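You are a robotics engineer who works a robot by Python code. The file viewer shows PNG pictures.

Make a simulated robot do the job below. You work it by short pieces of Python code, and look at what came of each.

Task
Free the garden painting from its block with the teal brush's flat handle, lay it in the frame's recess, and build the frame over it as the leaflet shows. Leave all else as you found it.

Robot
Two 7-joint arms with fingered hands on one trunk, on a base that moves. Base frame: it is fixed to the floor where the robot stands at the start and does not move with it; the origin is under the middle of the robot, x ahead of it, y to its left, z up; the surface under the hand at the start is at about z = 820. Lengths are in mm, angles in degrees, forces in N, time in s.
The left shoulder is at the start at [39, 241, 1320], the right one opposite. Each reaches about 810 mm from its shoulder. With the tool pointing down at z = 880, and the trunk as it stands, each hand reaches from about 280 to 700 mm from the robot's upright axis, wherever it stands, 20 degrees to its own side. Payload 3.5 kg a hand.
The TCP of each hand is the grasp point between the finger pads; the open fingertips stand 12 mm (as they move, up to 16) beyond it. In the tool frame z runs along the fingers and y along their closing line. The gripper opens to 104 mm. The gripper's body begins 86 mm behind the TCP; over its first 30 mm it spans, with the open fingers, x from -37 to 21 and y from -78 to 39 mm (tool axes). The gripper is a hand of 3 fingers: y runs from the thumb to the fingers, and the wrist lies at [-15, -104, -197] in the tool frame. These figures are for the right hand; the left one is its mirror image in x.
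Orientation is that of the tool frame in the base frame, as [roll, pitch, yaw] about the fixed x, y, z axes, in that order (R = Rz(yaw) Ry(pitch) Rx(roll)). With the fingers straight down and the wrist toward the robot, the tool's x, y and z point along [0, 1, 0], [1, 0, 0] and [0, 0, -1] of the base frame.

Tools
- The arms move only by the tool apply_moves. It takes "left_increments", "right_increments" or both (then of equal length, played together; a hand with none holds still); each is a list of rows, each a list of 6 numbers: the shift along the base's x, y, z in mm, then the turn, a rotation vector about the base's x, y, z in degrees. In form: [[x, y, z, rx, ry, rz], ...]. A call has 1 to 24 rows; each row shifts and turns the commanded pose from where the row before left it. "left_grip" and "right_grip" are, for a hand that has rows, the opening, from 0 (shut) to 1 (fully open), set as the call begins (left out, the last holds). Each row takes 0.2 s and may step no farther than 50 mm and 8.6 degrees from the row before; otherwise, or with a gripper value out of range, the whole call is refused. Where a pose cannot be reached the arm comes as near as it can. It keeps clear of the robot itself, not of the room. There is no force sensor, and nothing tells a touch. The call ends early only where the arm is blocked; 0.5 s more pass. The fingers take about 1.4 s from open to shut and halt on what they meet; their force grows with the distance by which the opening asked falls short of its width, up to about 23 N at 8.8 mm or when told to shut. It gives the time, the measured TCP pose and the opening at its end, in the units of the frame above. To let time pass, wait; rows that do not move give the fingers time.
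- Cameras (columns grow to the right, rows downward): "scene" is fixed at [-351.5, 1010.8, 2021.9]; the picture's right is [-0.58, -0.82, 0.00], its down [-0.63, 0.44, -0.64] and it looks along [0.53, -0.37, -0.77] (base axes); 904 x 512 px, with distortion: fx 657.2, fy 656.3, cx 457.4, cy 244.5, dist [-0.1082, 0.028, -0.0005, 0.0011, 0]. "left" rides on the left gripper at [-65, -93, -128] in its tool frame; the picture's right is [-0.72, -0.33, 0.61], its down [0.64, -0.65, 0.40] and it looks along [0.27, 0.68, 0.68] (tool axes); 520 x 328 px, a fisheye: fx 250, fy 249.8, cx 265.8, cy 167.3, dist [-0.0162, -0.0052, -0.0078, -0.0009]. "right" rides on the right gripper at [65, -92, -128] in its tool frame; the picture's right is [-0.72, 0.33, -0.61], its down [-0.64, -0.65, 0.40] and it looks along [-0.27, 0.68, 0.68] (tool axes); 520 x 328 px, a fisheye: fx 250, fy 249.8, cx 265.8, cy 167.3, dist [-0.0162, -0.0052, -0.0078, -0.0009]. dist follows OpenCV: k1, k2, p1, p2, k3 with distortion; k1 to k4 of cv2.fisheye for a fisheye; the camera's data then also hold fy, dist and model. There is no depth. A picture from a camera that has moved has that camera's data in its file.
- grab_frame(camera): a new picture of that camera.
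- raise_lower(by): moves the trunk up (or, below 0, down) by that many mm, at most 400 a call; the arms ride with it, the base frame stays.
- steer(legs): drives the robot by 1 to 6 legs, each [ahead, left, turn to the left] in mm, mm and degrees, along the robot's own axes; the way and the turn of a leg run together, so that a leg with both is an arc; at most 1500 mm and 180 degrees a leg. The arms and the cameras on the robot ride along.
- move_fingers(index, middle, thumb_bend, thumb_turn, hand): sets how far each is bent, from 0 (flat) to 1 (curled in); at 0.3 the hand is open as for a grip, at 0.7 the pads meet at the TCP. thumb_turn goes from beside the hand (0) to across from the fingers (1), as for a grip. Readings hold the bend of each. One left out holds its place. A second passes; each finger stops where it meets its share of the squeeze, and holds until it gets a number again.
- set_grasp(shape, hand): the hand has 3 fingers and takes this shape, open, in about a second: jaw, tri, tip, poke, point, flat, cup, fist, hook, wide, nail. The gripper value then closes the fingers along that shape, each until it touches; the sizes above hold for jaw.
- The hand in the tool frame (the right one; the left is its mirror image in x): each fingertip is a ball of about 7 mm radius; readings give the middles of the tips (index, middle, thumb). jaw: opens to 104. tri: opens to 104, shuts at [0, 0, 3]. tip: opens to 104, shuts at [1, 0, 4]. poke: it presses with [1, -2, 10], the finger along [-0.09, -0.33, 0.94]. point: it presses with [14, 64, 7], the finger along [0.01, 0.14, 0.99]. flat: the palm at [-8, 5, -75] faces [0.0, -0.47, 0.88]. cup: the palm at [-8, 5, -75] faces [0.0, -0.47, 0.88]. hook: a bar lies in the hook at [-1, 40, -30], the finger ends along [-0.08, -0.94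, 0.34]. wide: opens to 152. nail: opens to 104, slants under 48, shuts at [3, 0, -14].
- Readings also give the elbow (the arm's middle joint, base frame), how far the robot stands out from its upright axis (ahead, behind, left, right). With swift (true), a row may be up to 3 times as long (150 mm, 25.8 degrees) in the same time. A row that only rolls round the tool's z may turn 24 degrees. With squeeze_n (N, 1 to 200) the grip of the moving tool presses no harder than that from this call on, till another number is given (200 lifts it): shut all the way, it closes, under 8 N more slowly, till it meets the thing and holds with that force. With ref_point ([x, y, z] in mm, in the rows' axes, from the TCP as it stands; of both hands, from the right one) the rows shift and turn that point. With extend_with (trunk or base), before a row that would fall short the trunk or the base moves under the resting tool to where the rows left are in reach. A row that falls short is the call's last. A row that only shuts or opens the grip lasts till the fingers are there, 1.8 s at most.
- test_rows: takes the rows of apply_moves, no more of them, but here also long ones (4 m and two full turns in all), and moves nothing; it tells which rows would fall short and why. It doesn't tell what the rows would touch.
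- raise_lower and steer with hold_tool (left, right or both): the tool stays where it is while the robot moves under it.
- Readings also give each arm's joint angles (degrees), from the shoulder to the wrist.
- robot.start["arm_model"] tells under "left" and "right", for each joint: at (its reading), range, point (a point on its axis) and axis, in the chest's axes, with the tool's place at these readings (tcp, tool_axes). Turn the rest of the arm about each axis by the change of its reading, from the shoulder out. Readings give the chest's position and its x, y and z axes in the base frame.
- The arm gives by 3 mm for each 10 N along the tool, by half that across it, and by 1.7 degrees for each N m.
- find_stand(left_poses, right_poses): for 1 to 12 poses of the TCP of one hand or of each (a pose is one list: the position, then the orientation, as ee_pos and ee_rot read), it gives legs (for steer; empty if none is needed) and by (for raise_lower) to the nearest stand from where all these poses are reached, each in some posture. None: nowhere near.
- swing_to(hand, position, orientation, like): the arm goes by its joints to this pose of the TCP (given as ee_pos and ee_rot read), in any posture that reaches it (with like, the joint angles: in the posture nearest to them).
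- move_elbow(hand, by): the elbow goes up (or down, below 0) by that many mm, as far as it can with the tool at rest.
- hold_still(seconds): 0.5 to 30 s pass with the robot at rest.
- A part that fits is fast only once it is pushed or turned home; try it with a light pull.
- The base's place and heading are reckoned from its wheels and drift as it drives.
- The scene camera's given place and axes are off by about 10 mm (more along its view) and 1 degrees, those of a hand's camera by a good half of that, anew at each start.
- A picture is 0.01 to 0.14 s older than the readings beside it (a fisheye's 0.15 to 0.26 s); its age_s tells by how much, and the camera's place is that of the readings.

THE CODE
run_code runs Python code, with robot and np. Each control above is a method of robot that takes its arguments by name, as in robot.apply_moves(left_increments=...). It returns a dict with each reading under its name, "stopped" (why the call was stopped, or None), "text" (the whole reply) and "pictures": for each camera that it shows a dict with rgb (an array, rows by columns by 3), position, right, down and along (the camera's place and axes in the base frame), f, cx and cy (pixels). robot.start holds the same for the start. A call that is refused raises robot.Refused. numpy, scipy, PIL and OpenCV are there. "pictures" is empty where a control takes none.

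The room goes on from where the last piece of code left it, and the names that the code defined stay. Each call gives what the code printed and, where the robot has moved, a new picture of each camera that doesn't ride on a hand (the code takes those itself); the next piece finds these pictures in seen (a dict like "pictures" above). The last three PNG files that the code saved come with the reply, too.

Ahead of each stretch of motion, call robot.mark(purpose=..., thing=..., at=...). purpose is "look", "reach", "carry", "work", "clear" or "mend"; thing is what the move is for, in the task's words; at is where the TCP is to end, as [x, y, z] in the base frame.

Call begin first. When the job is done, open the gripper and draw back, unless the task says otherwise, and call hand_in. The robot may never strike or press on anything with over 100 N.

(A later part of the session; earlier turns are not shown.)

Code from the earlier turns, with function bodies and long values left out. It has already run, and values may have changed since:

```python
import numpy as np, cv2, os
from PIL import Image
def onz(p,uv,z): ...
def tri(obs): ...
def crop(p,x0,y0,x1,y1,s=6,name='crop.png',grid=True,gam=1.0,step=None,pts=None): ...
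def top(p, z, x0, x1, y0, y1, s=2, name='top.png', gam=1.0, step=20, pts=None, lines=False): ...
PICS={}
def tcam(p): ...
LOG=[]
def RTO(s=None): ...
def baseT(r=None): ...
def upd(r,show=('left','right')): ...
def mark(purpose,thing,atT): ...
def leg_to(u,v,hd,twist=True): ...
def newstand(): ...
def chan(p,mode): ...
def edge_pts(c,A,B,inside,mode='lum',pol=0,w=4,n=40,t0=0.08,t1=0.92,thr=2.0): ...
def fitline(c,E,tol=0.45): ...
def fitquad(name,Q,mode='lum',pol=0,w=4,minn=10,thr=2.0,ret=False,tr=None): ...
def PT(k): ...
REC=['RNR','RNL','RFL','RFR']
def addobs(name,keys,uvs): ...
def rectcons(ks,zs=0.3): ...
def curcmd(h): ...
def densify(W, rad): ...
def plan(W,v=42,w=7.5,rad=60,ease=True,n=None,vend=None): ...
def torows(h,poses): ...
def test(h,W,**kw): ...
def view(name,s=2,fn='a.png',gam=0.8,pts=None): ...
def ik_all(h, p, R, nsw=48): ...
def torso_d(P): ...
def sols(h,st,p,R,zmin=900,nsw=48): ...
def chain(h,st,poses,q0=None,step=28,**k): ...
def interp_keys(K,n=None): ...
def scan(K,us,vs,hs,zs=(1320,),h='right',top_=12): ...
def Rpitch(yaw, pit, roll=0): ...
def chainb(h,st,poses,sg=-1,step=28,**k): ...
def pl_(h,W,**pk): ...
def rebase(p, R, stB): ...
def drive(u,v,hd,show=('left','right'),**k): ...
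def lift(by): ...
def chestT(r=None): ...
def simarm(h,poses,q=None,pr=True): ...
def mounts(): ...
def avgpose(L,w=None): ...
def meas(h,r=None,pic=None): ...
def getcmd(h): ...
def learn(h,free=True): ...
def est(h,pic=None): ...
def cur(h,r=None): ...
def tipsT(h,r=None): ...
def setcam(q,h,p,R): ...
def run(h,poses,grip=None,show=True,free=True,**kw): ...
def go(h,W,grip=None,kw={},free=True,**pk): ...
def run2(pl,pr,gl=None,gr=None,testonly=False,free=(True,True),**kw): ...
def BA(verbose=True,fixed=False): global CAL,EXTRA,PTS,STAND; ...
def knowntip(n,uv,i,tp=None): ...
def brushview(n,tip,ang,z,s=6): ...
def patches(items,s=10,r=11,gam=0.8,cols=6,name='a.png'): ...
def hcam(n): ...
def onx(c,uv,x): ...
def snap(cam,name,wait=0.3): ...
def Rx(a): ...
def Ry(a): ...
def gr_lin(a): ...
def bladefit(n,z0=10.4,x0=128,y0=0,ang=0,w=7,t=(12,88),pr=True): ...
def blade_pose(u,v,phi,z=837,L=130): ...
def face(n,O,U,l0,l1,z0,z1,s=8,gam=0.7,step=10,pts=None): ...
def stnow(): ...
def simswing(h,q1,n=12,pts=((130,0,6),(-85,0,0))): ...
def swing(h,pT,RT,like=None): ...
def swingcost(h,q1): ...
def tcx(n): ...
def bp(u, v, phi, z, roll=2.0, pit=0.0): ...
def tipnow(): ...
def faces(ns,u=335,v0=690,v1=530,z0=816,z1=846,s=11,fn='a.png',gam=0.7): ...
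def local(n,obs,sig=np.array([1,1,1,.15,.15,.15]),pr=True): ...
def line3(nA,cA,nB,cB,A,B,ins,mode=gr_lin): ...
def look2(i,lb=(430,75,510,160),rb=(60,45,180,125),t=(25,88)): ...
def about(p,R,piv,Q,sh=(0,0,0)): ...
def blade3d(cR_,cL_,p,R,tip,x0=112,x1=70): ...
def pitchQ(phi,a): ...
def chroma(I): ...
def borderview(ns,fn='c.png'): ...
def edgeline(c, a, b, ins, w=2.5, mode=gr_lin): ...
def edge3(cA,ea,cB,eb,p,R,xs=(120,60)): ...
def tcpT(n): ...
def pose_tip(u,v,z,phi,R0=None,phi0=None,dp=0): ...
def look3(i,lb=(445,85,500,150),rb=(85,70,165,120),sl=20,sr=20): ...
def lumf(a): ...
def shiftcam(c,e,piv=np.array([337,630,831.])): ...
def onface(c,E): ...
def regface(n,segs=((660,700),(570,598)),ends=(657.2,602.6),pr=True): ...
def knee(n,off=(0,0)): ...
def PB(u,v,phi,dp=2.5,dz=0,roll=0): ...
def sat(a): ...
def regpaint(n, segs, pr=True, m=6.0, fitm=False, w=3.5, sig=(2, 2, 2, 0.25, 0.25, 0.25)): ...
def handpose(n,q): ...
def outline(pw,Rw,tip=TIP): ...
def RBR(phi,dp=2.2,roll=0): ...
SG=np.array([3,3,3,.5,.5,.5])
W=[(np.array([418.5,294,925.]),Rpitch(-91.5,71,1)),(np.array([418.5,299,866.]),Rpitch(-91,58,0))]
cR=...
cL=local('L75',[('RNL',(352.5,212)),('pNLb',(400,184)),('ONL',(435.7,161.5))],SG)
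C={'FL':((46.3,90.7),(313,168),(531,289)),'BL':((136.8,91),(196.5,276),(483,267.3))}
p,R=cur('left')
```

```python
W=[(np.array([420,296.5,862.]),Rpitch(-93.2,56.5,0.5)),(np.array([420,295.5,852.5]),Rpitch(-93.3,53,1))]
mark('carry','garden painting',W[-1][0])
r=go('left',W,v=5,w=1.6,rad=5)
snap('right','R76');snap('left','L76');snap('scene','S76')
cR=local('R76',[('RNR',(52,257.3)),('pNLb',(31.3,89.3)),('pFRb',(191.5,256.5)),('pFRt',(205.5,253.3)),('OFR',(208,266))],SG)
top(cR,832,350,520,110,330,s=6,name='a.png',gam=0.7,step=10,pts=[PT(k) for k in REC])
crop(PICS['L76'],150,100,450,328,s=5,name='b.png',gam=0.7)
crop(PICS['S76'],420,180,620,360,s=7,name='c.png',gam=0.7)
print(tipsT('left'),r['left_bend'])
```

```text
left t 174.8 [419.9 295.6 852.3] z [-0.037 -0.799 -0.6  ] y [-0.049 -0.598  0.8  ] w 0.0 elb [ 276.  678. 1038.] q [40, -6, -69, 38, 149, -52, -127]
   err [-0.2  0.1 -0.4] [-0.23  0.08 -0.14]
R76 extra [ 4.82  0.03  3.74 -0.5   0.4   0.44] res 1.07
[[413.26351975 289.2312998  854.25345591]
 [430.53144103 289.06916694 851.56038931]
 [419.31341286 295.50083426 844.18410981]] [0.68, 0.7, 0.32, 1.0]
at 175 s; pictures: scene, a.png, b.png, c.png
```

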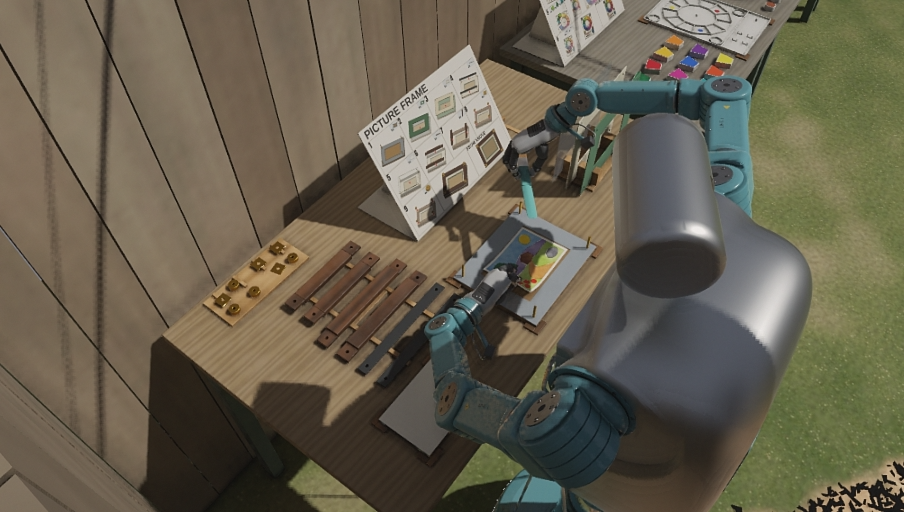

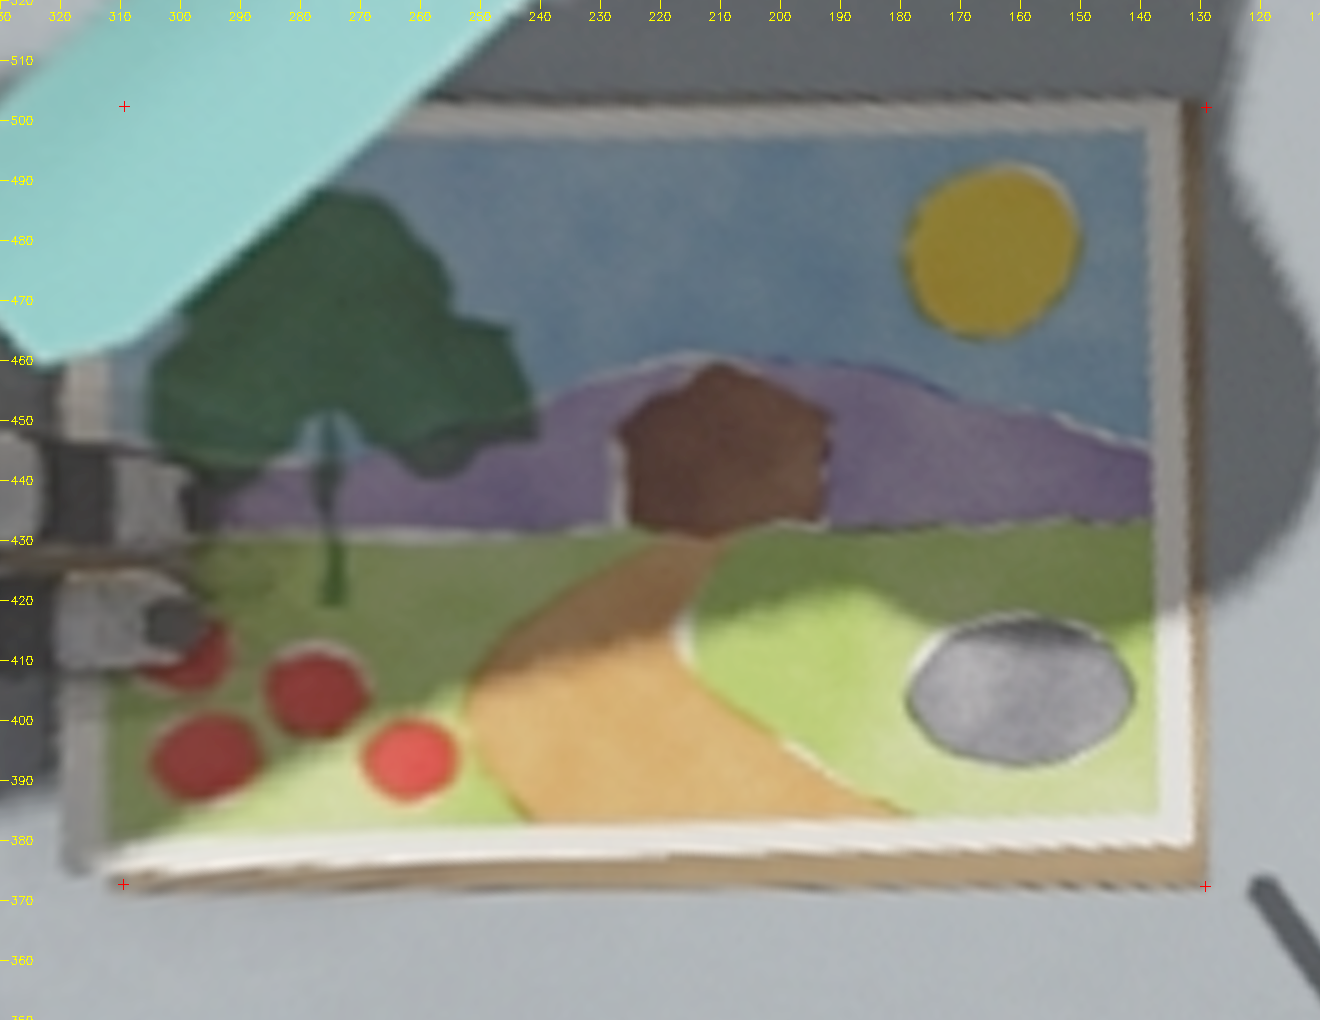

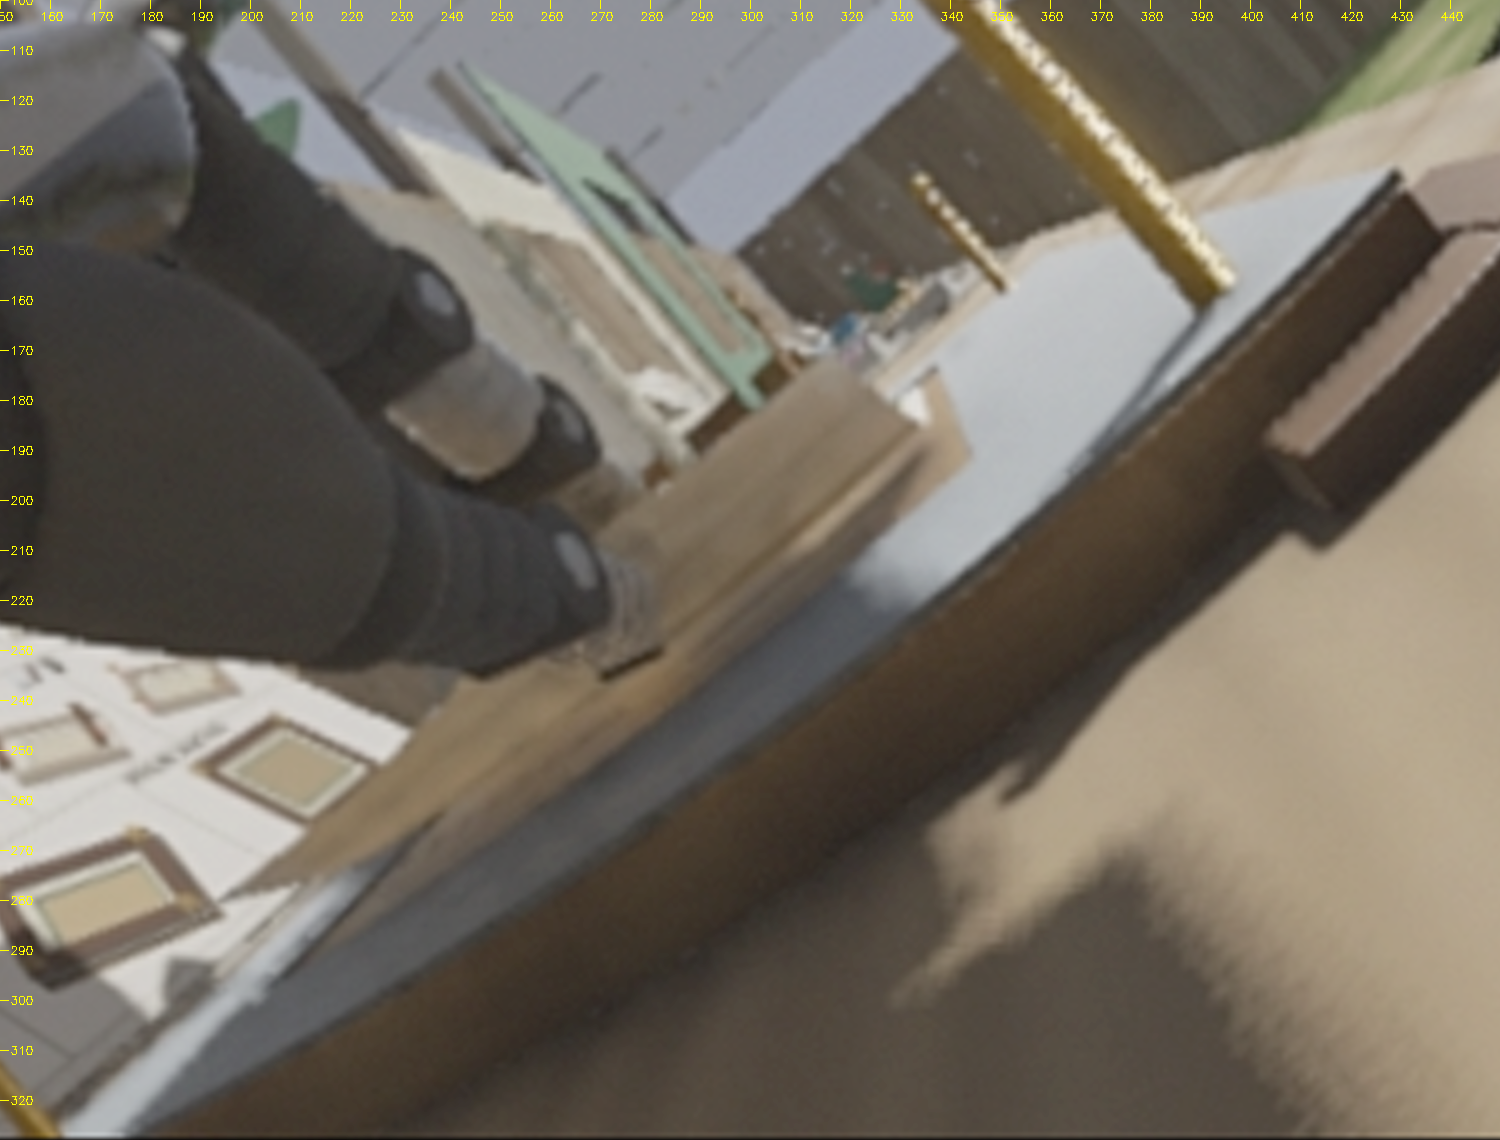

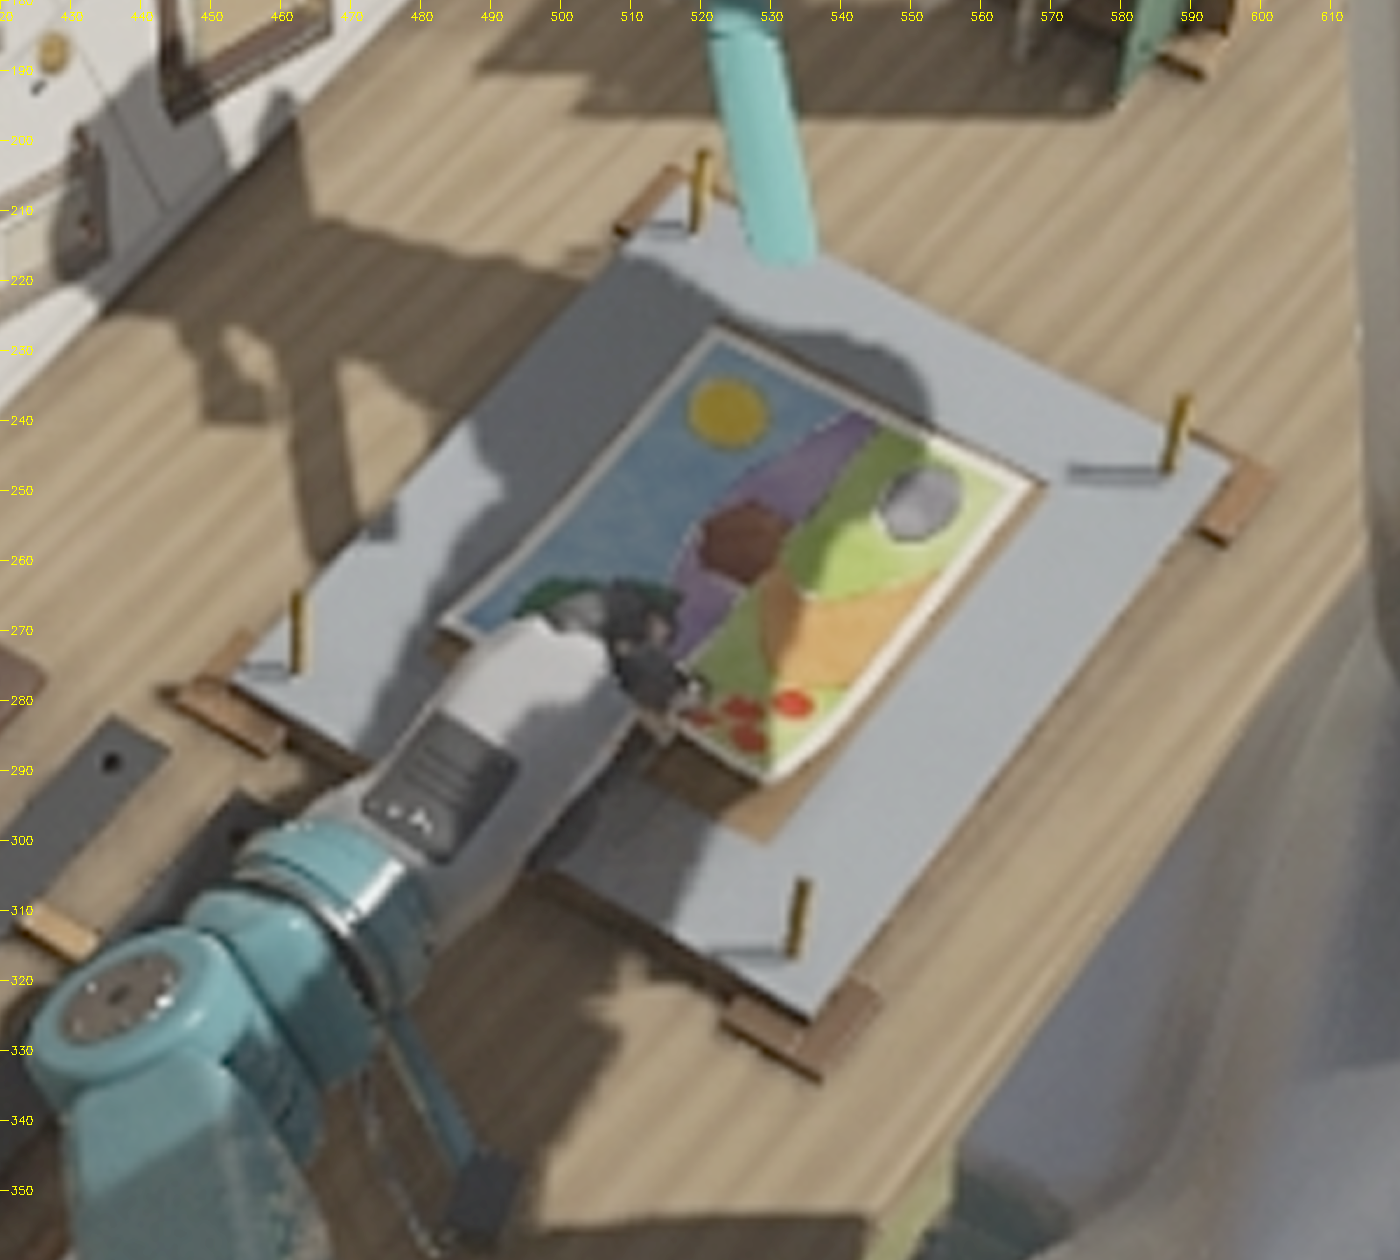

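```python
patches([('R76','BR',(161,234)),('R76','FR',(56,254)),('R76','back',(144,170)),('R74','BR',(161,234)),('S76','BR',(522,227)),('S76','FR',(567,249))],s=24,r=11,cols=3,gam=0.6)
print(tri([(cR,(46.3,97.5)),(tcam('S76'),(529.7,292.3))]))
crop(PICS['R76'],30,80,150,130,s=12,name='b.png',gam=0.7)
```

```text
(array([375.25860896, 304.38972184, 855.85797339]), [array([ 0.6, -0.2]), array([0.4, 0.1])])
at 175 s; pictures: a.png, b.png
```

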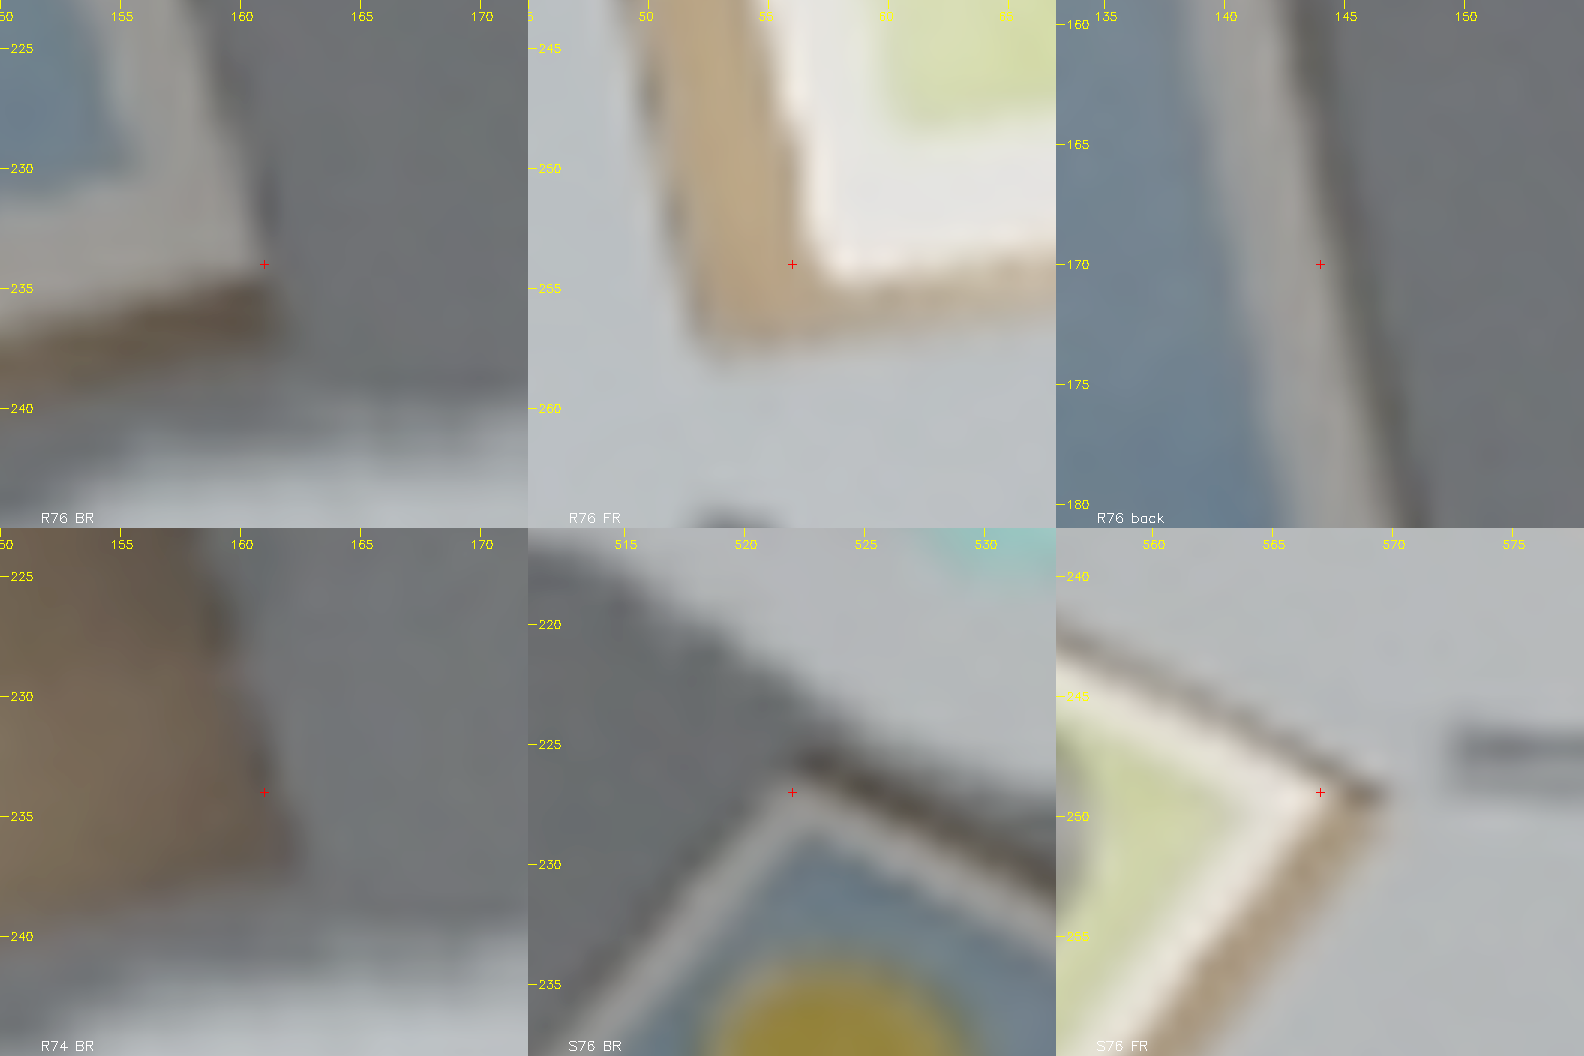

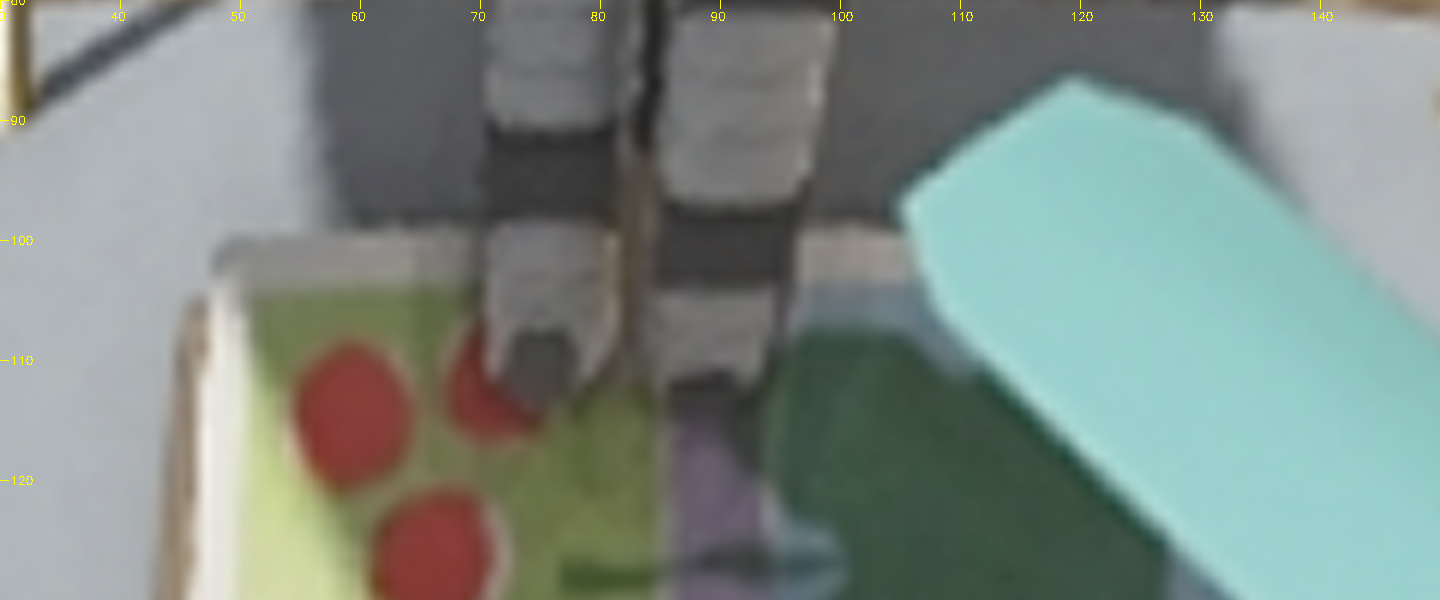

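```python
W=[(np.array([419,295.5,853.5]),Rpitch(-97.3,54,1))]
mark('carry','garden painting',W[-1][0])
r=go('left',W,v=5,w=1.6,rad=5)
snap('right','R77');snap('scene','S77')
cR=local('R77',[('RNR',(52,257.3)),('pNLb',(31.3,89.3)),('pFRb',(191.5,256.5)),('pFRt',(205.5,253.3)),('OFR',(208,266))],SG)
top(cR,832,350,520,110,330,s=6,name='b.png',gam=0.7,step=10,pts=[PT(k) for k in REC])
patches([('R77','BR',(161,234)),('R77','FR',(56,254)),('R77','back',(144,170))],s=24,r=11,cols=3,gam=0.6)
```

```text
left t 176.1 [418.9 295.2 854.4] z [-0.093 -0.805 -0.586] y [-0.09 -0.58  0.81] w 0.0 elb [ 283.  651. 1050.] q [43, -11, -68, 27, 149, -61, -129]
   err [-0.1 -0.5  1.3] [-0.16 -0.08 -0.08]
R77 extra [ 4.79 -0.01  3.72 -0.5   0.4   0.44] res 1.07
at 176 s; pictures: scene, b.png, a.png
```

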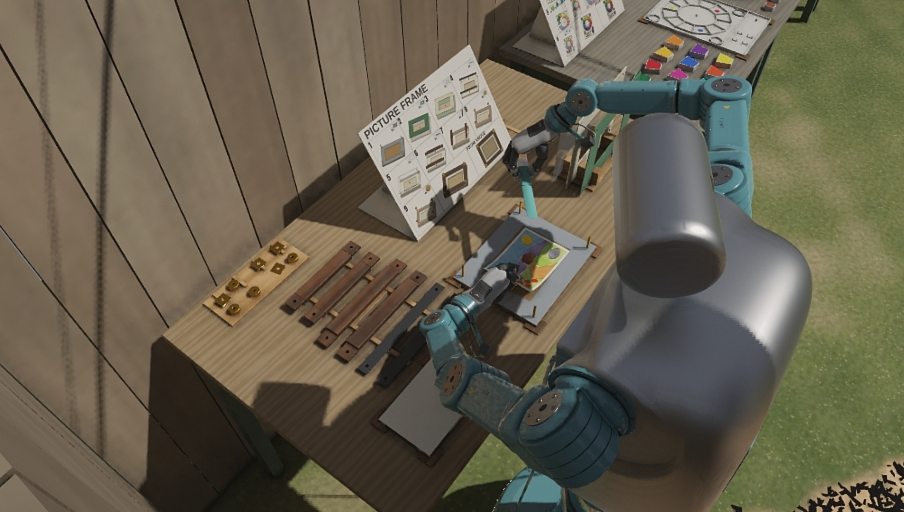

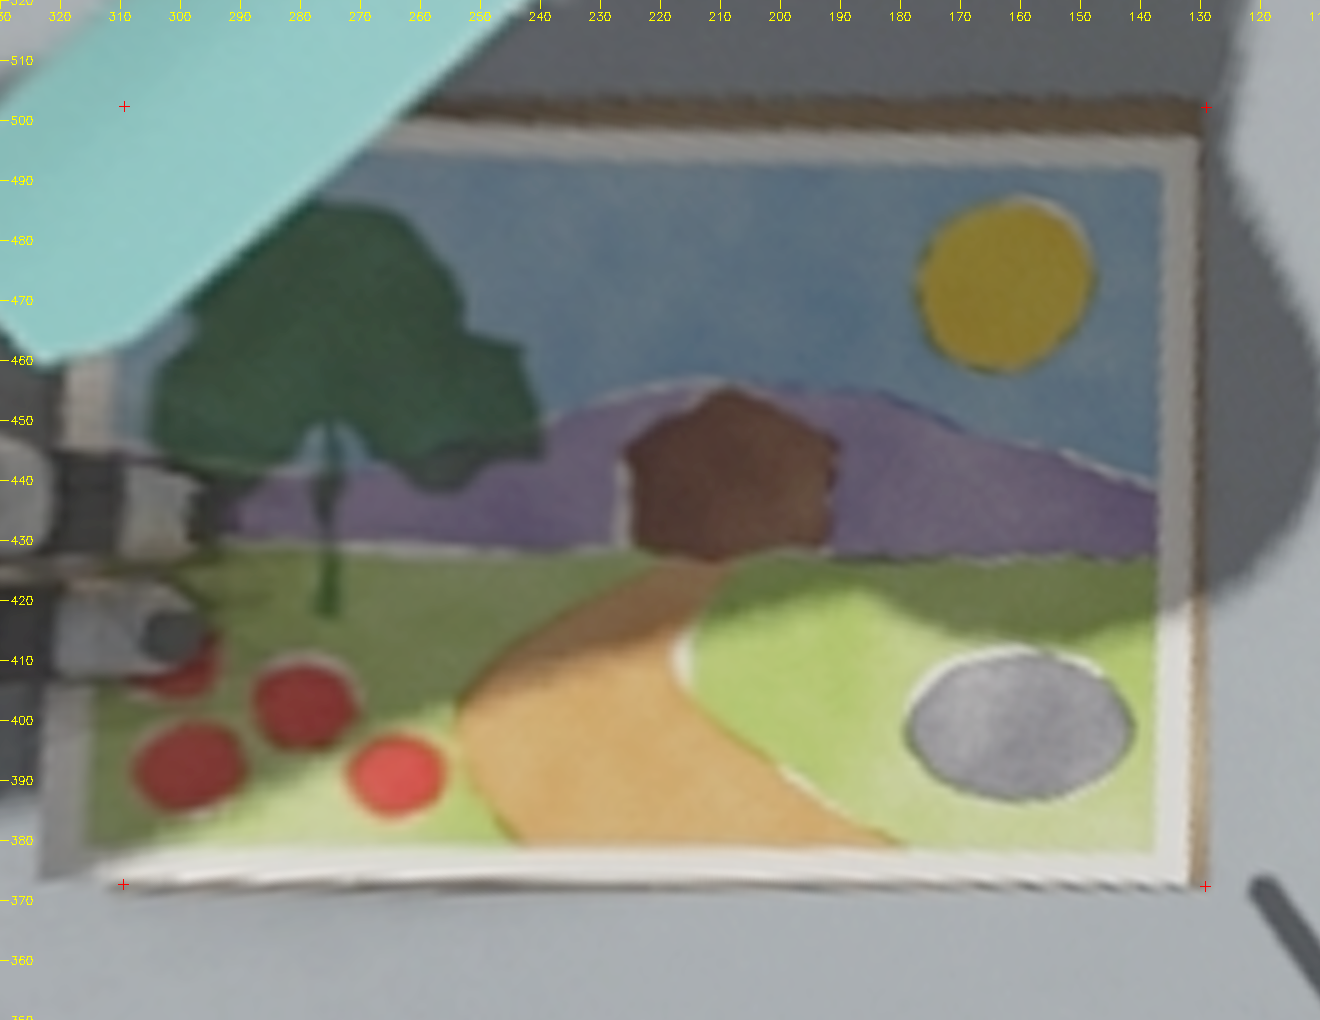

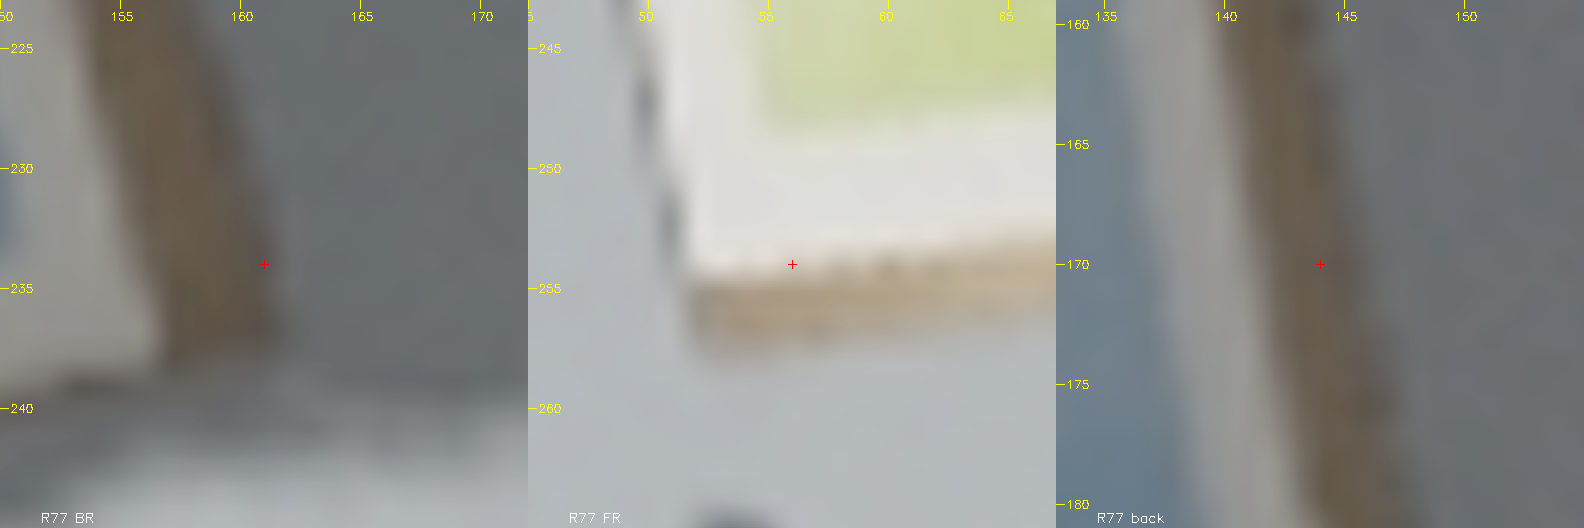

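```python
p,R=curcmd('left')
PL=[(p+np.array([0.5,-2,1.5]),Rpitch(-96.5,53.5,1)),(p+np.array([1,-3.5,2.5]),Rpitch(-96,52,1)),(p+np.array([1,-2,2.5]),Rpitch(-96,49.5,1)),(p+np.array([1,2,2.5]),Rpitch(-96,47,1))]
mark('clear','garden painting',PL[-1][0])
r=run('left',PL,grip=0.13)
snap('right','R78');snap('left','L78');snap('scene','S78')
cR=local('R78',[('RNR',(52,257.3)),('pNLb',(31.3,89.3)),('pFRb',(191.5,256.5)),('pFRt',(205.5,253.3)),('OFR',(208,266))],SG)
top(cR,832,350,520,110,330,s=6,name='a.png',gam=0.7,step=10,pts=[PT(k) for k in REC])
crop(PICS['L78'],150,100,450,328,s=5,name='b.png',gam=0.7)
crop(PICS['S78'],420,180,620,360,s=7,name='c.png',gam=0.7)
print(tipsT('left'),r['left_bend'])
```

```text
left t 177.1 [420.9 297.3 855.6] z [-0.062 -0.729 -0.682] y [-0.085 -0.677  0.731] w 16.0 elb [ 289.  692. 1042.] q [43, -3, -73, 46, 144, -46, -118]
   err [ 1.4 -0.1 -1.1] [-0.03 -0.25  0.13]
R78 extra [ 4.8   0.13  3.69 -0.49  0.42  0.45] res 1.06
[[413.25308707 286.686296   863.703573  ]
 [430.12038062 283.32491499 862.69089048]
 [422.4787225  304.61909549 842.67282519]] [0.65, 0.65, 0.64, 1.0]
at 177 s; pictures: scene, a.png, b.png, c.png
```

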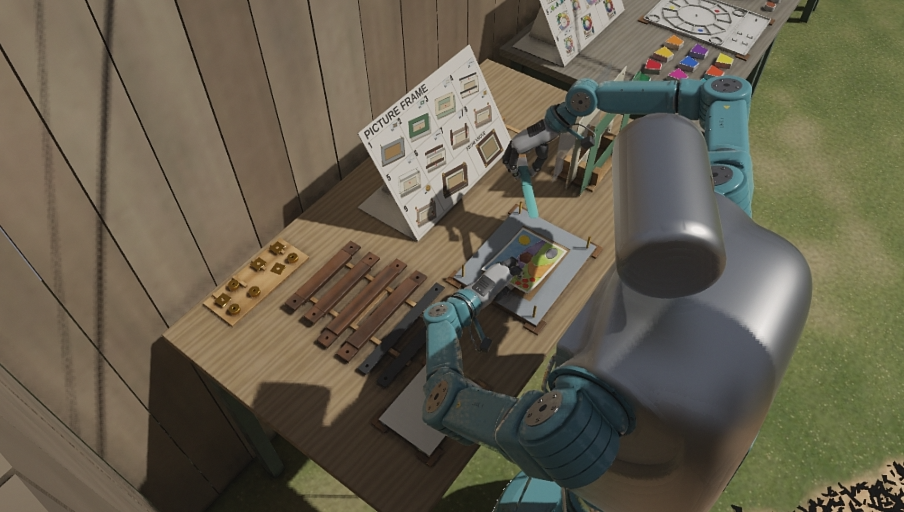

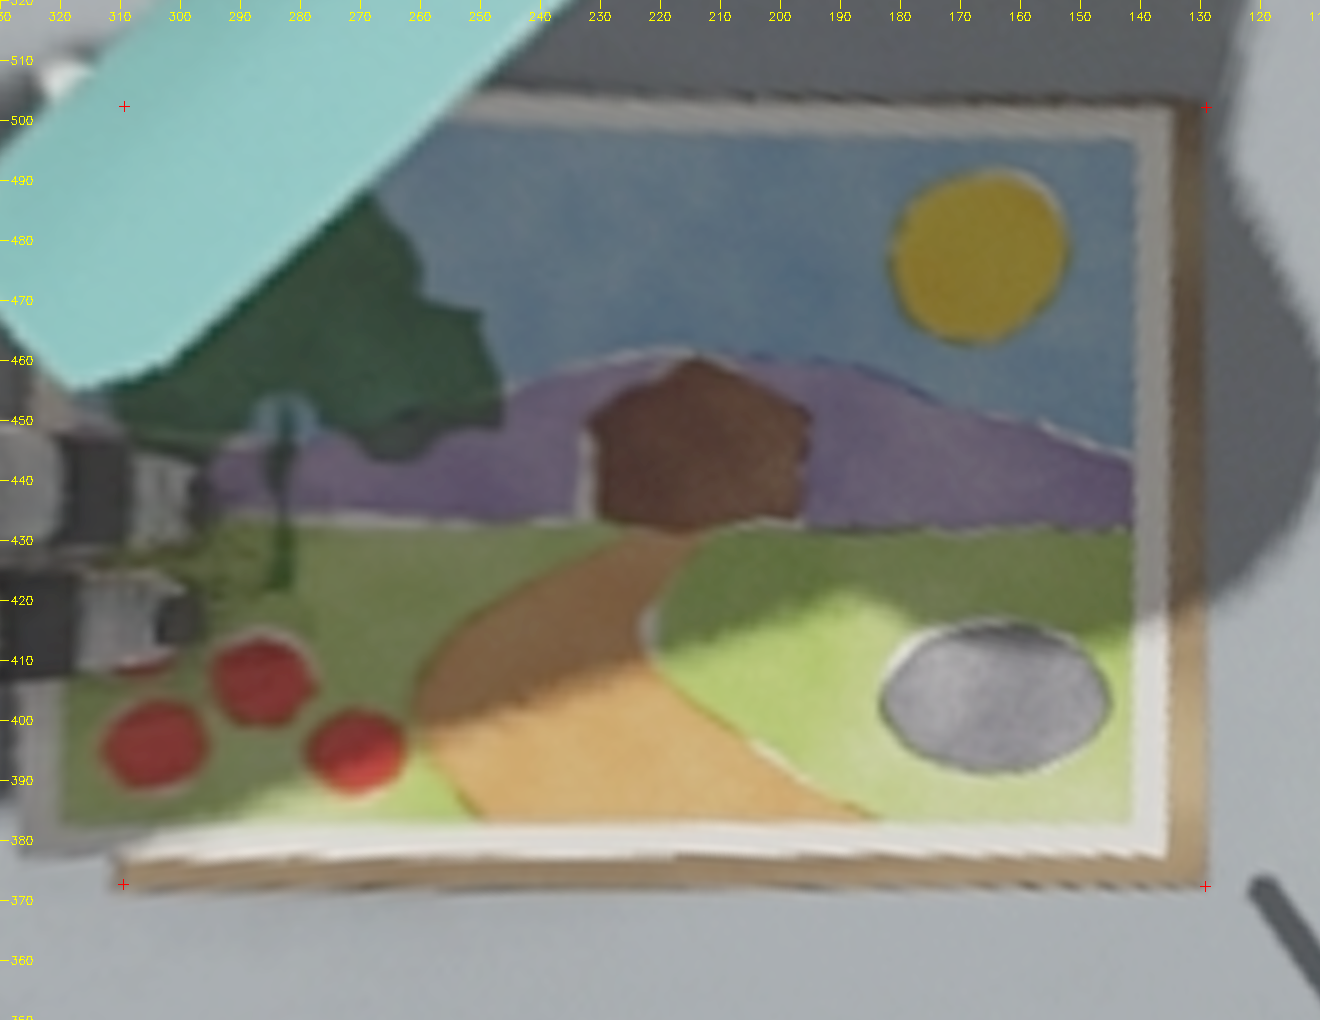

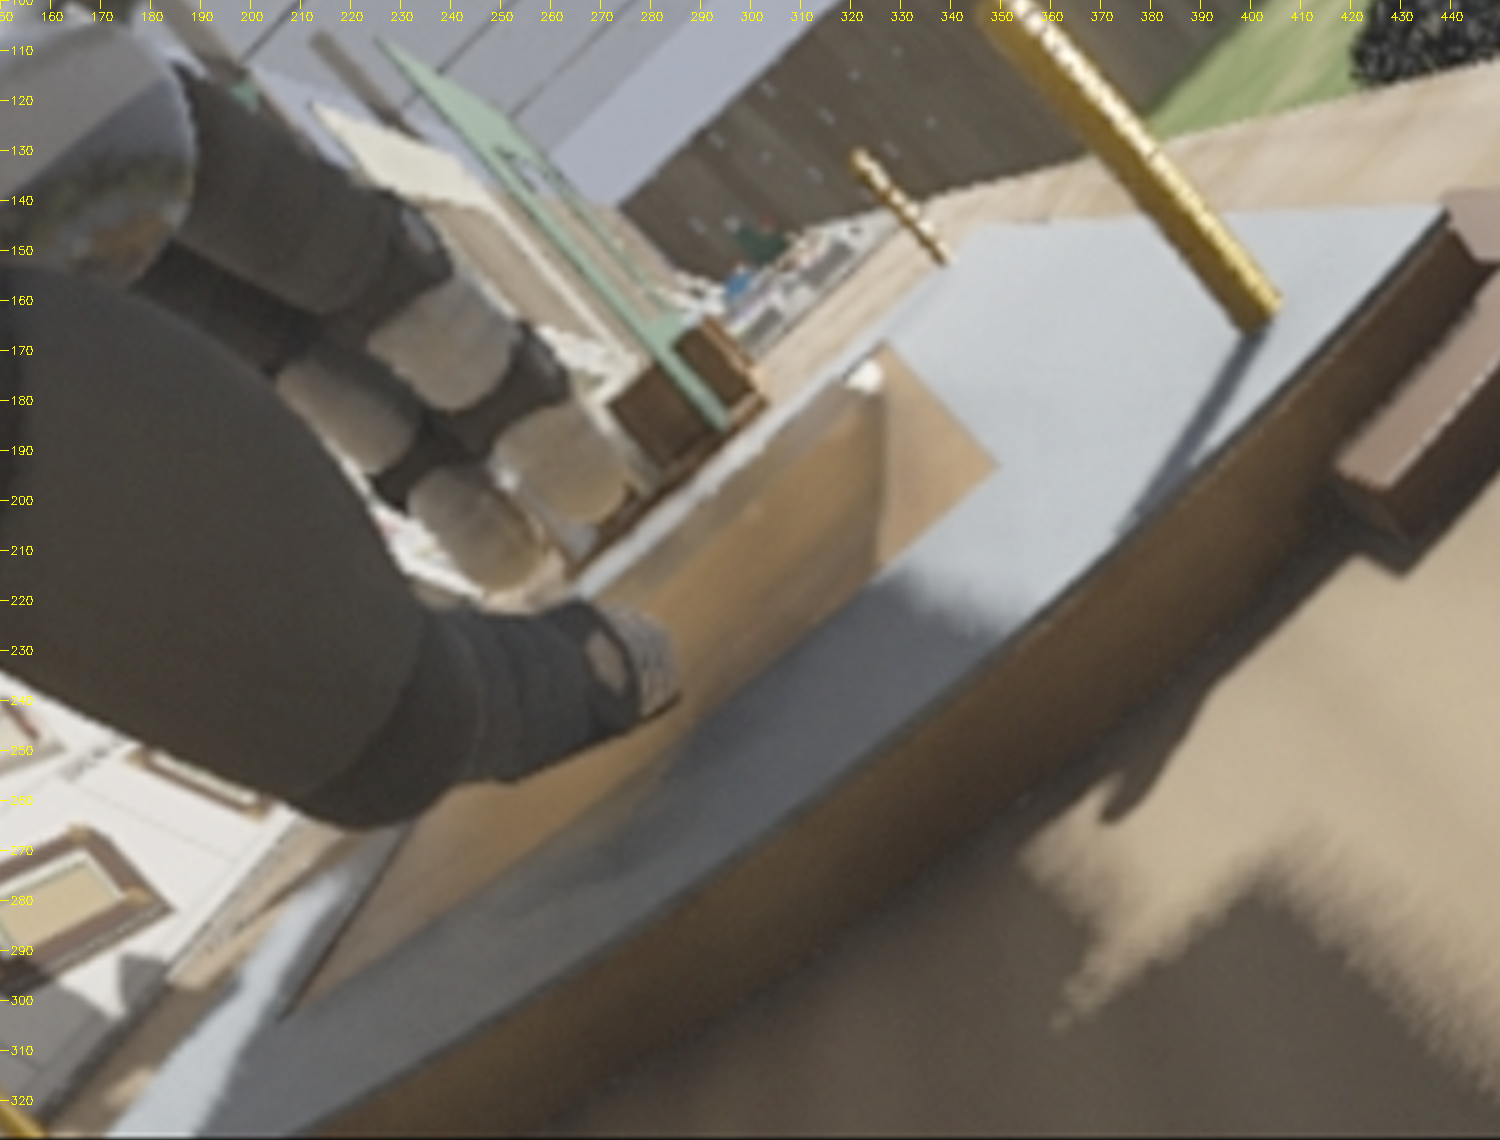

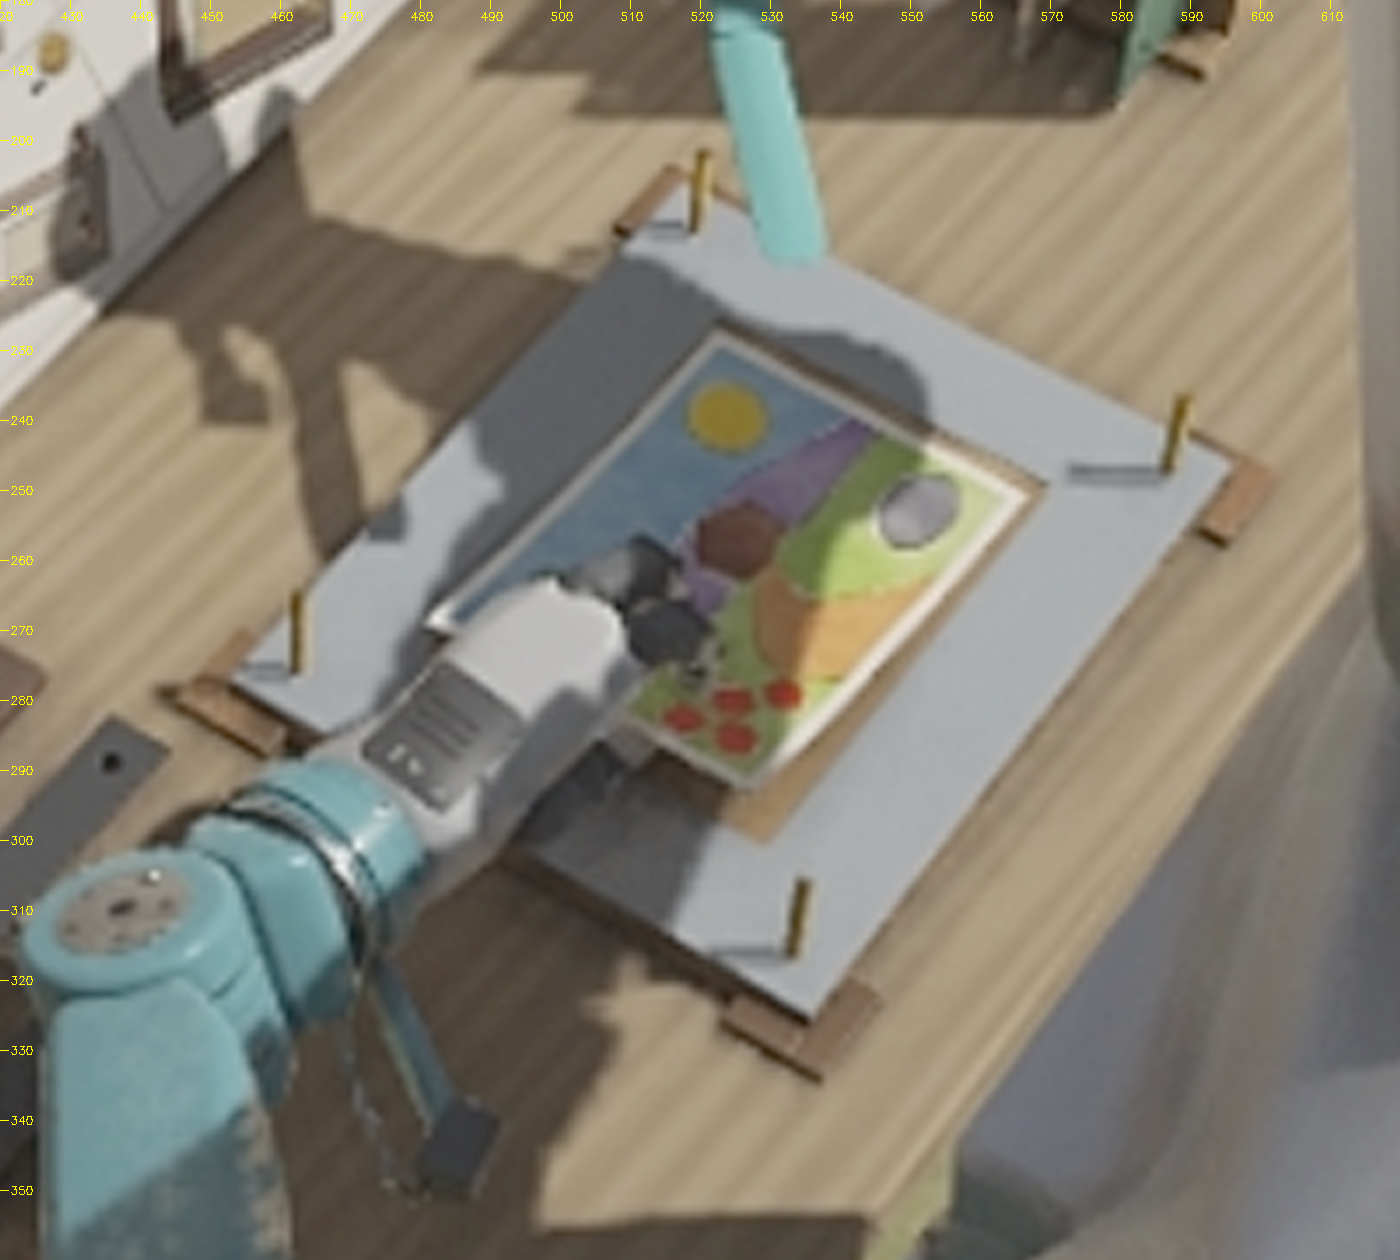

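```python
print(r['right_grip_width'],r['right_fingertips'])
for L in LOG[-12:]:
    print(L['time'],L['right_grip_width'],L['right_fingertips'],L['right_bend'])
snap('right','R79')
a=crop(PICS['R77'],90,70,350,300,s=3.5,name='tmp.jpg');b=crop(PICS['R79'],90,70,350,300,s=3.5,name='tmp.jpg')
Image.fromarray(np.hstack([a,b])).save('a.png')
a=crop(PICS['S77'],480,110,580,230,s=8,name='tmp.jpg');b=crop(PICS['S78'],480,110,580,230,s=8,name='tmp.jpg')
Image.fromarray(np.hstack([a,b])).save('b.png')
```

```text
16.5 [[6.8, 14.9, 4.0], [-11.6, 16.6, 4.6], [-1.2, -17.3, 3.6]]
154.1 16.6 [[6.8, 14.9, 4.0], [-11.2, 14.4, 2.6], [0.8, -17.1, 2.7]] [0.64, 0.64, 0.63, 1.0]
156.2 16.6 [[6.8, 14.9, 4.0], [-11.6, 16.6, 4.6], [0.8, -17.1, 2.7]] [0.64, 0.64, 0.63, 1.0]
157.7 16.5 [[6.8, 14.9, 4.0], [-11.6, 16.6, 4.6], [0.1, -17.0, 2.7]] [0.64, 0.63, 0.63, 1.0]
160.5 16.5 [[6.8, 14.9, 4.0], [-11.6, 16.6, 4.6], [0.1, -17.0, 2.7]] [0.64, 0.63, 0.63, 1.0]
162.4 16.5 [[6.8, 14.9, 4.0], [-11.6, 16.6, 4.6], [0.1, -17.0, 2.7]] [0.64, 0.63, 0.63, 1.0]
164.3 16.5 [[6.8, 14.9, 4.0], [-11.6, 16.6, 4.6], [0.1, -17.0, 2.7]] [0.63, 0.63, 0.64, 1.0]
168.3 16.5 [[6.8, 14.9, 4.0], [-11.6, 16.6, 4.6], [0.1, -17.0, 2.7]] [0.63, 0.63, 0.64, 1.0]
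171.6 16.5 [[6.8, 14.9, 4.0], [-11.6, 16.6, 4.6], [0.1, -17.0, 2.7]] [0.63, 0.63, 0.64, 1.0]
173.5 16.5 [[6.8, 14.9, 4.0], [-11.6, 16.6, 4.6], [0.1, -17.0, 2.7]] [0.63, 0.63, 0.64, 1.0]
174.8 16.5 [[6.8, 14.9, 4.0], [-11.6, 16.6, 4.6], [0.1, -17.0, 2.7]] [0.63, 0.63, 0.64, 1.0]
176.1 16.5 [[6.8, 14.9, 4.0], [-11.6, 16.6, 4.6], [0.1, -17.0, 2.7]] [0.63, 0.63, 0.64, 1.0]
177.1 16.5 [[6.8, 14.9, 4.0], [-11.6, 16.6, 4.6], [-1.2, -17.3, 3.6]] [0.64, 0.63, 0.64, 1.0]
at 177 s; pictures: a.png, b.png
```

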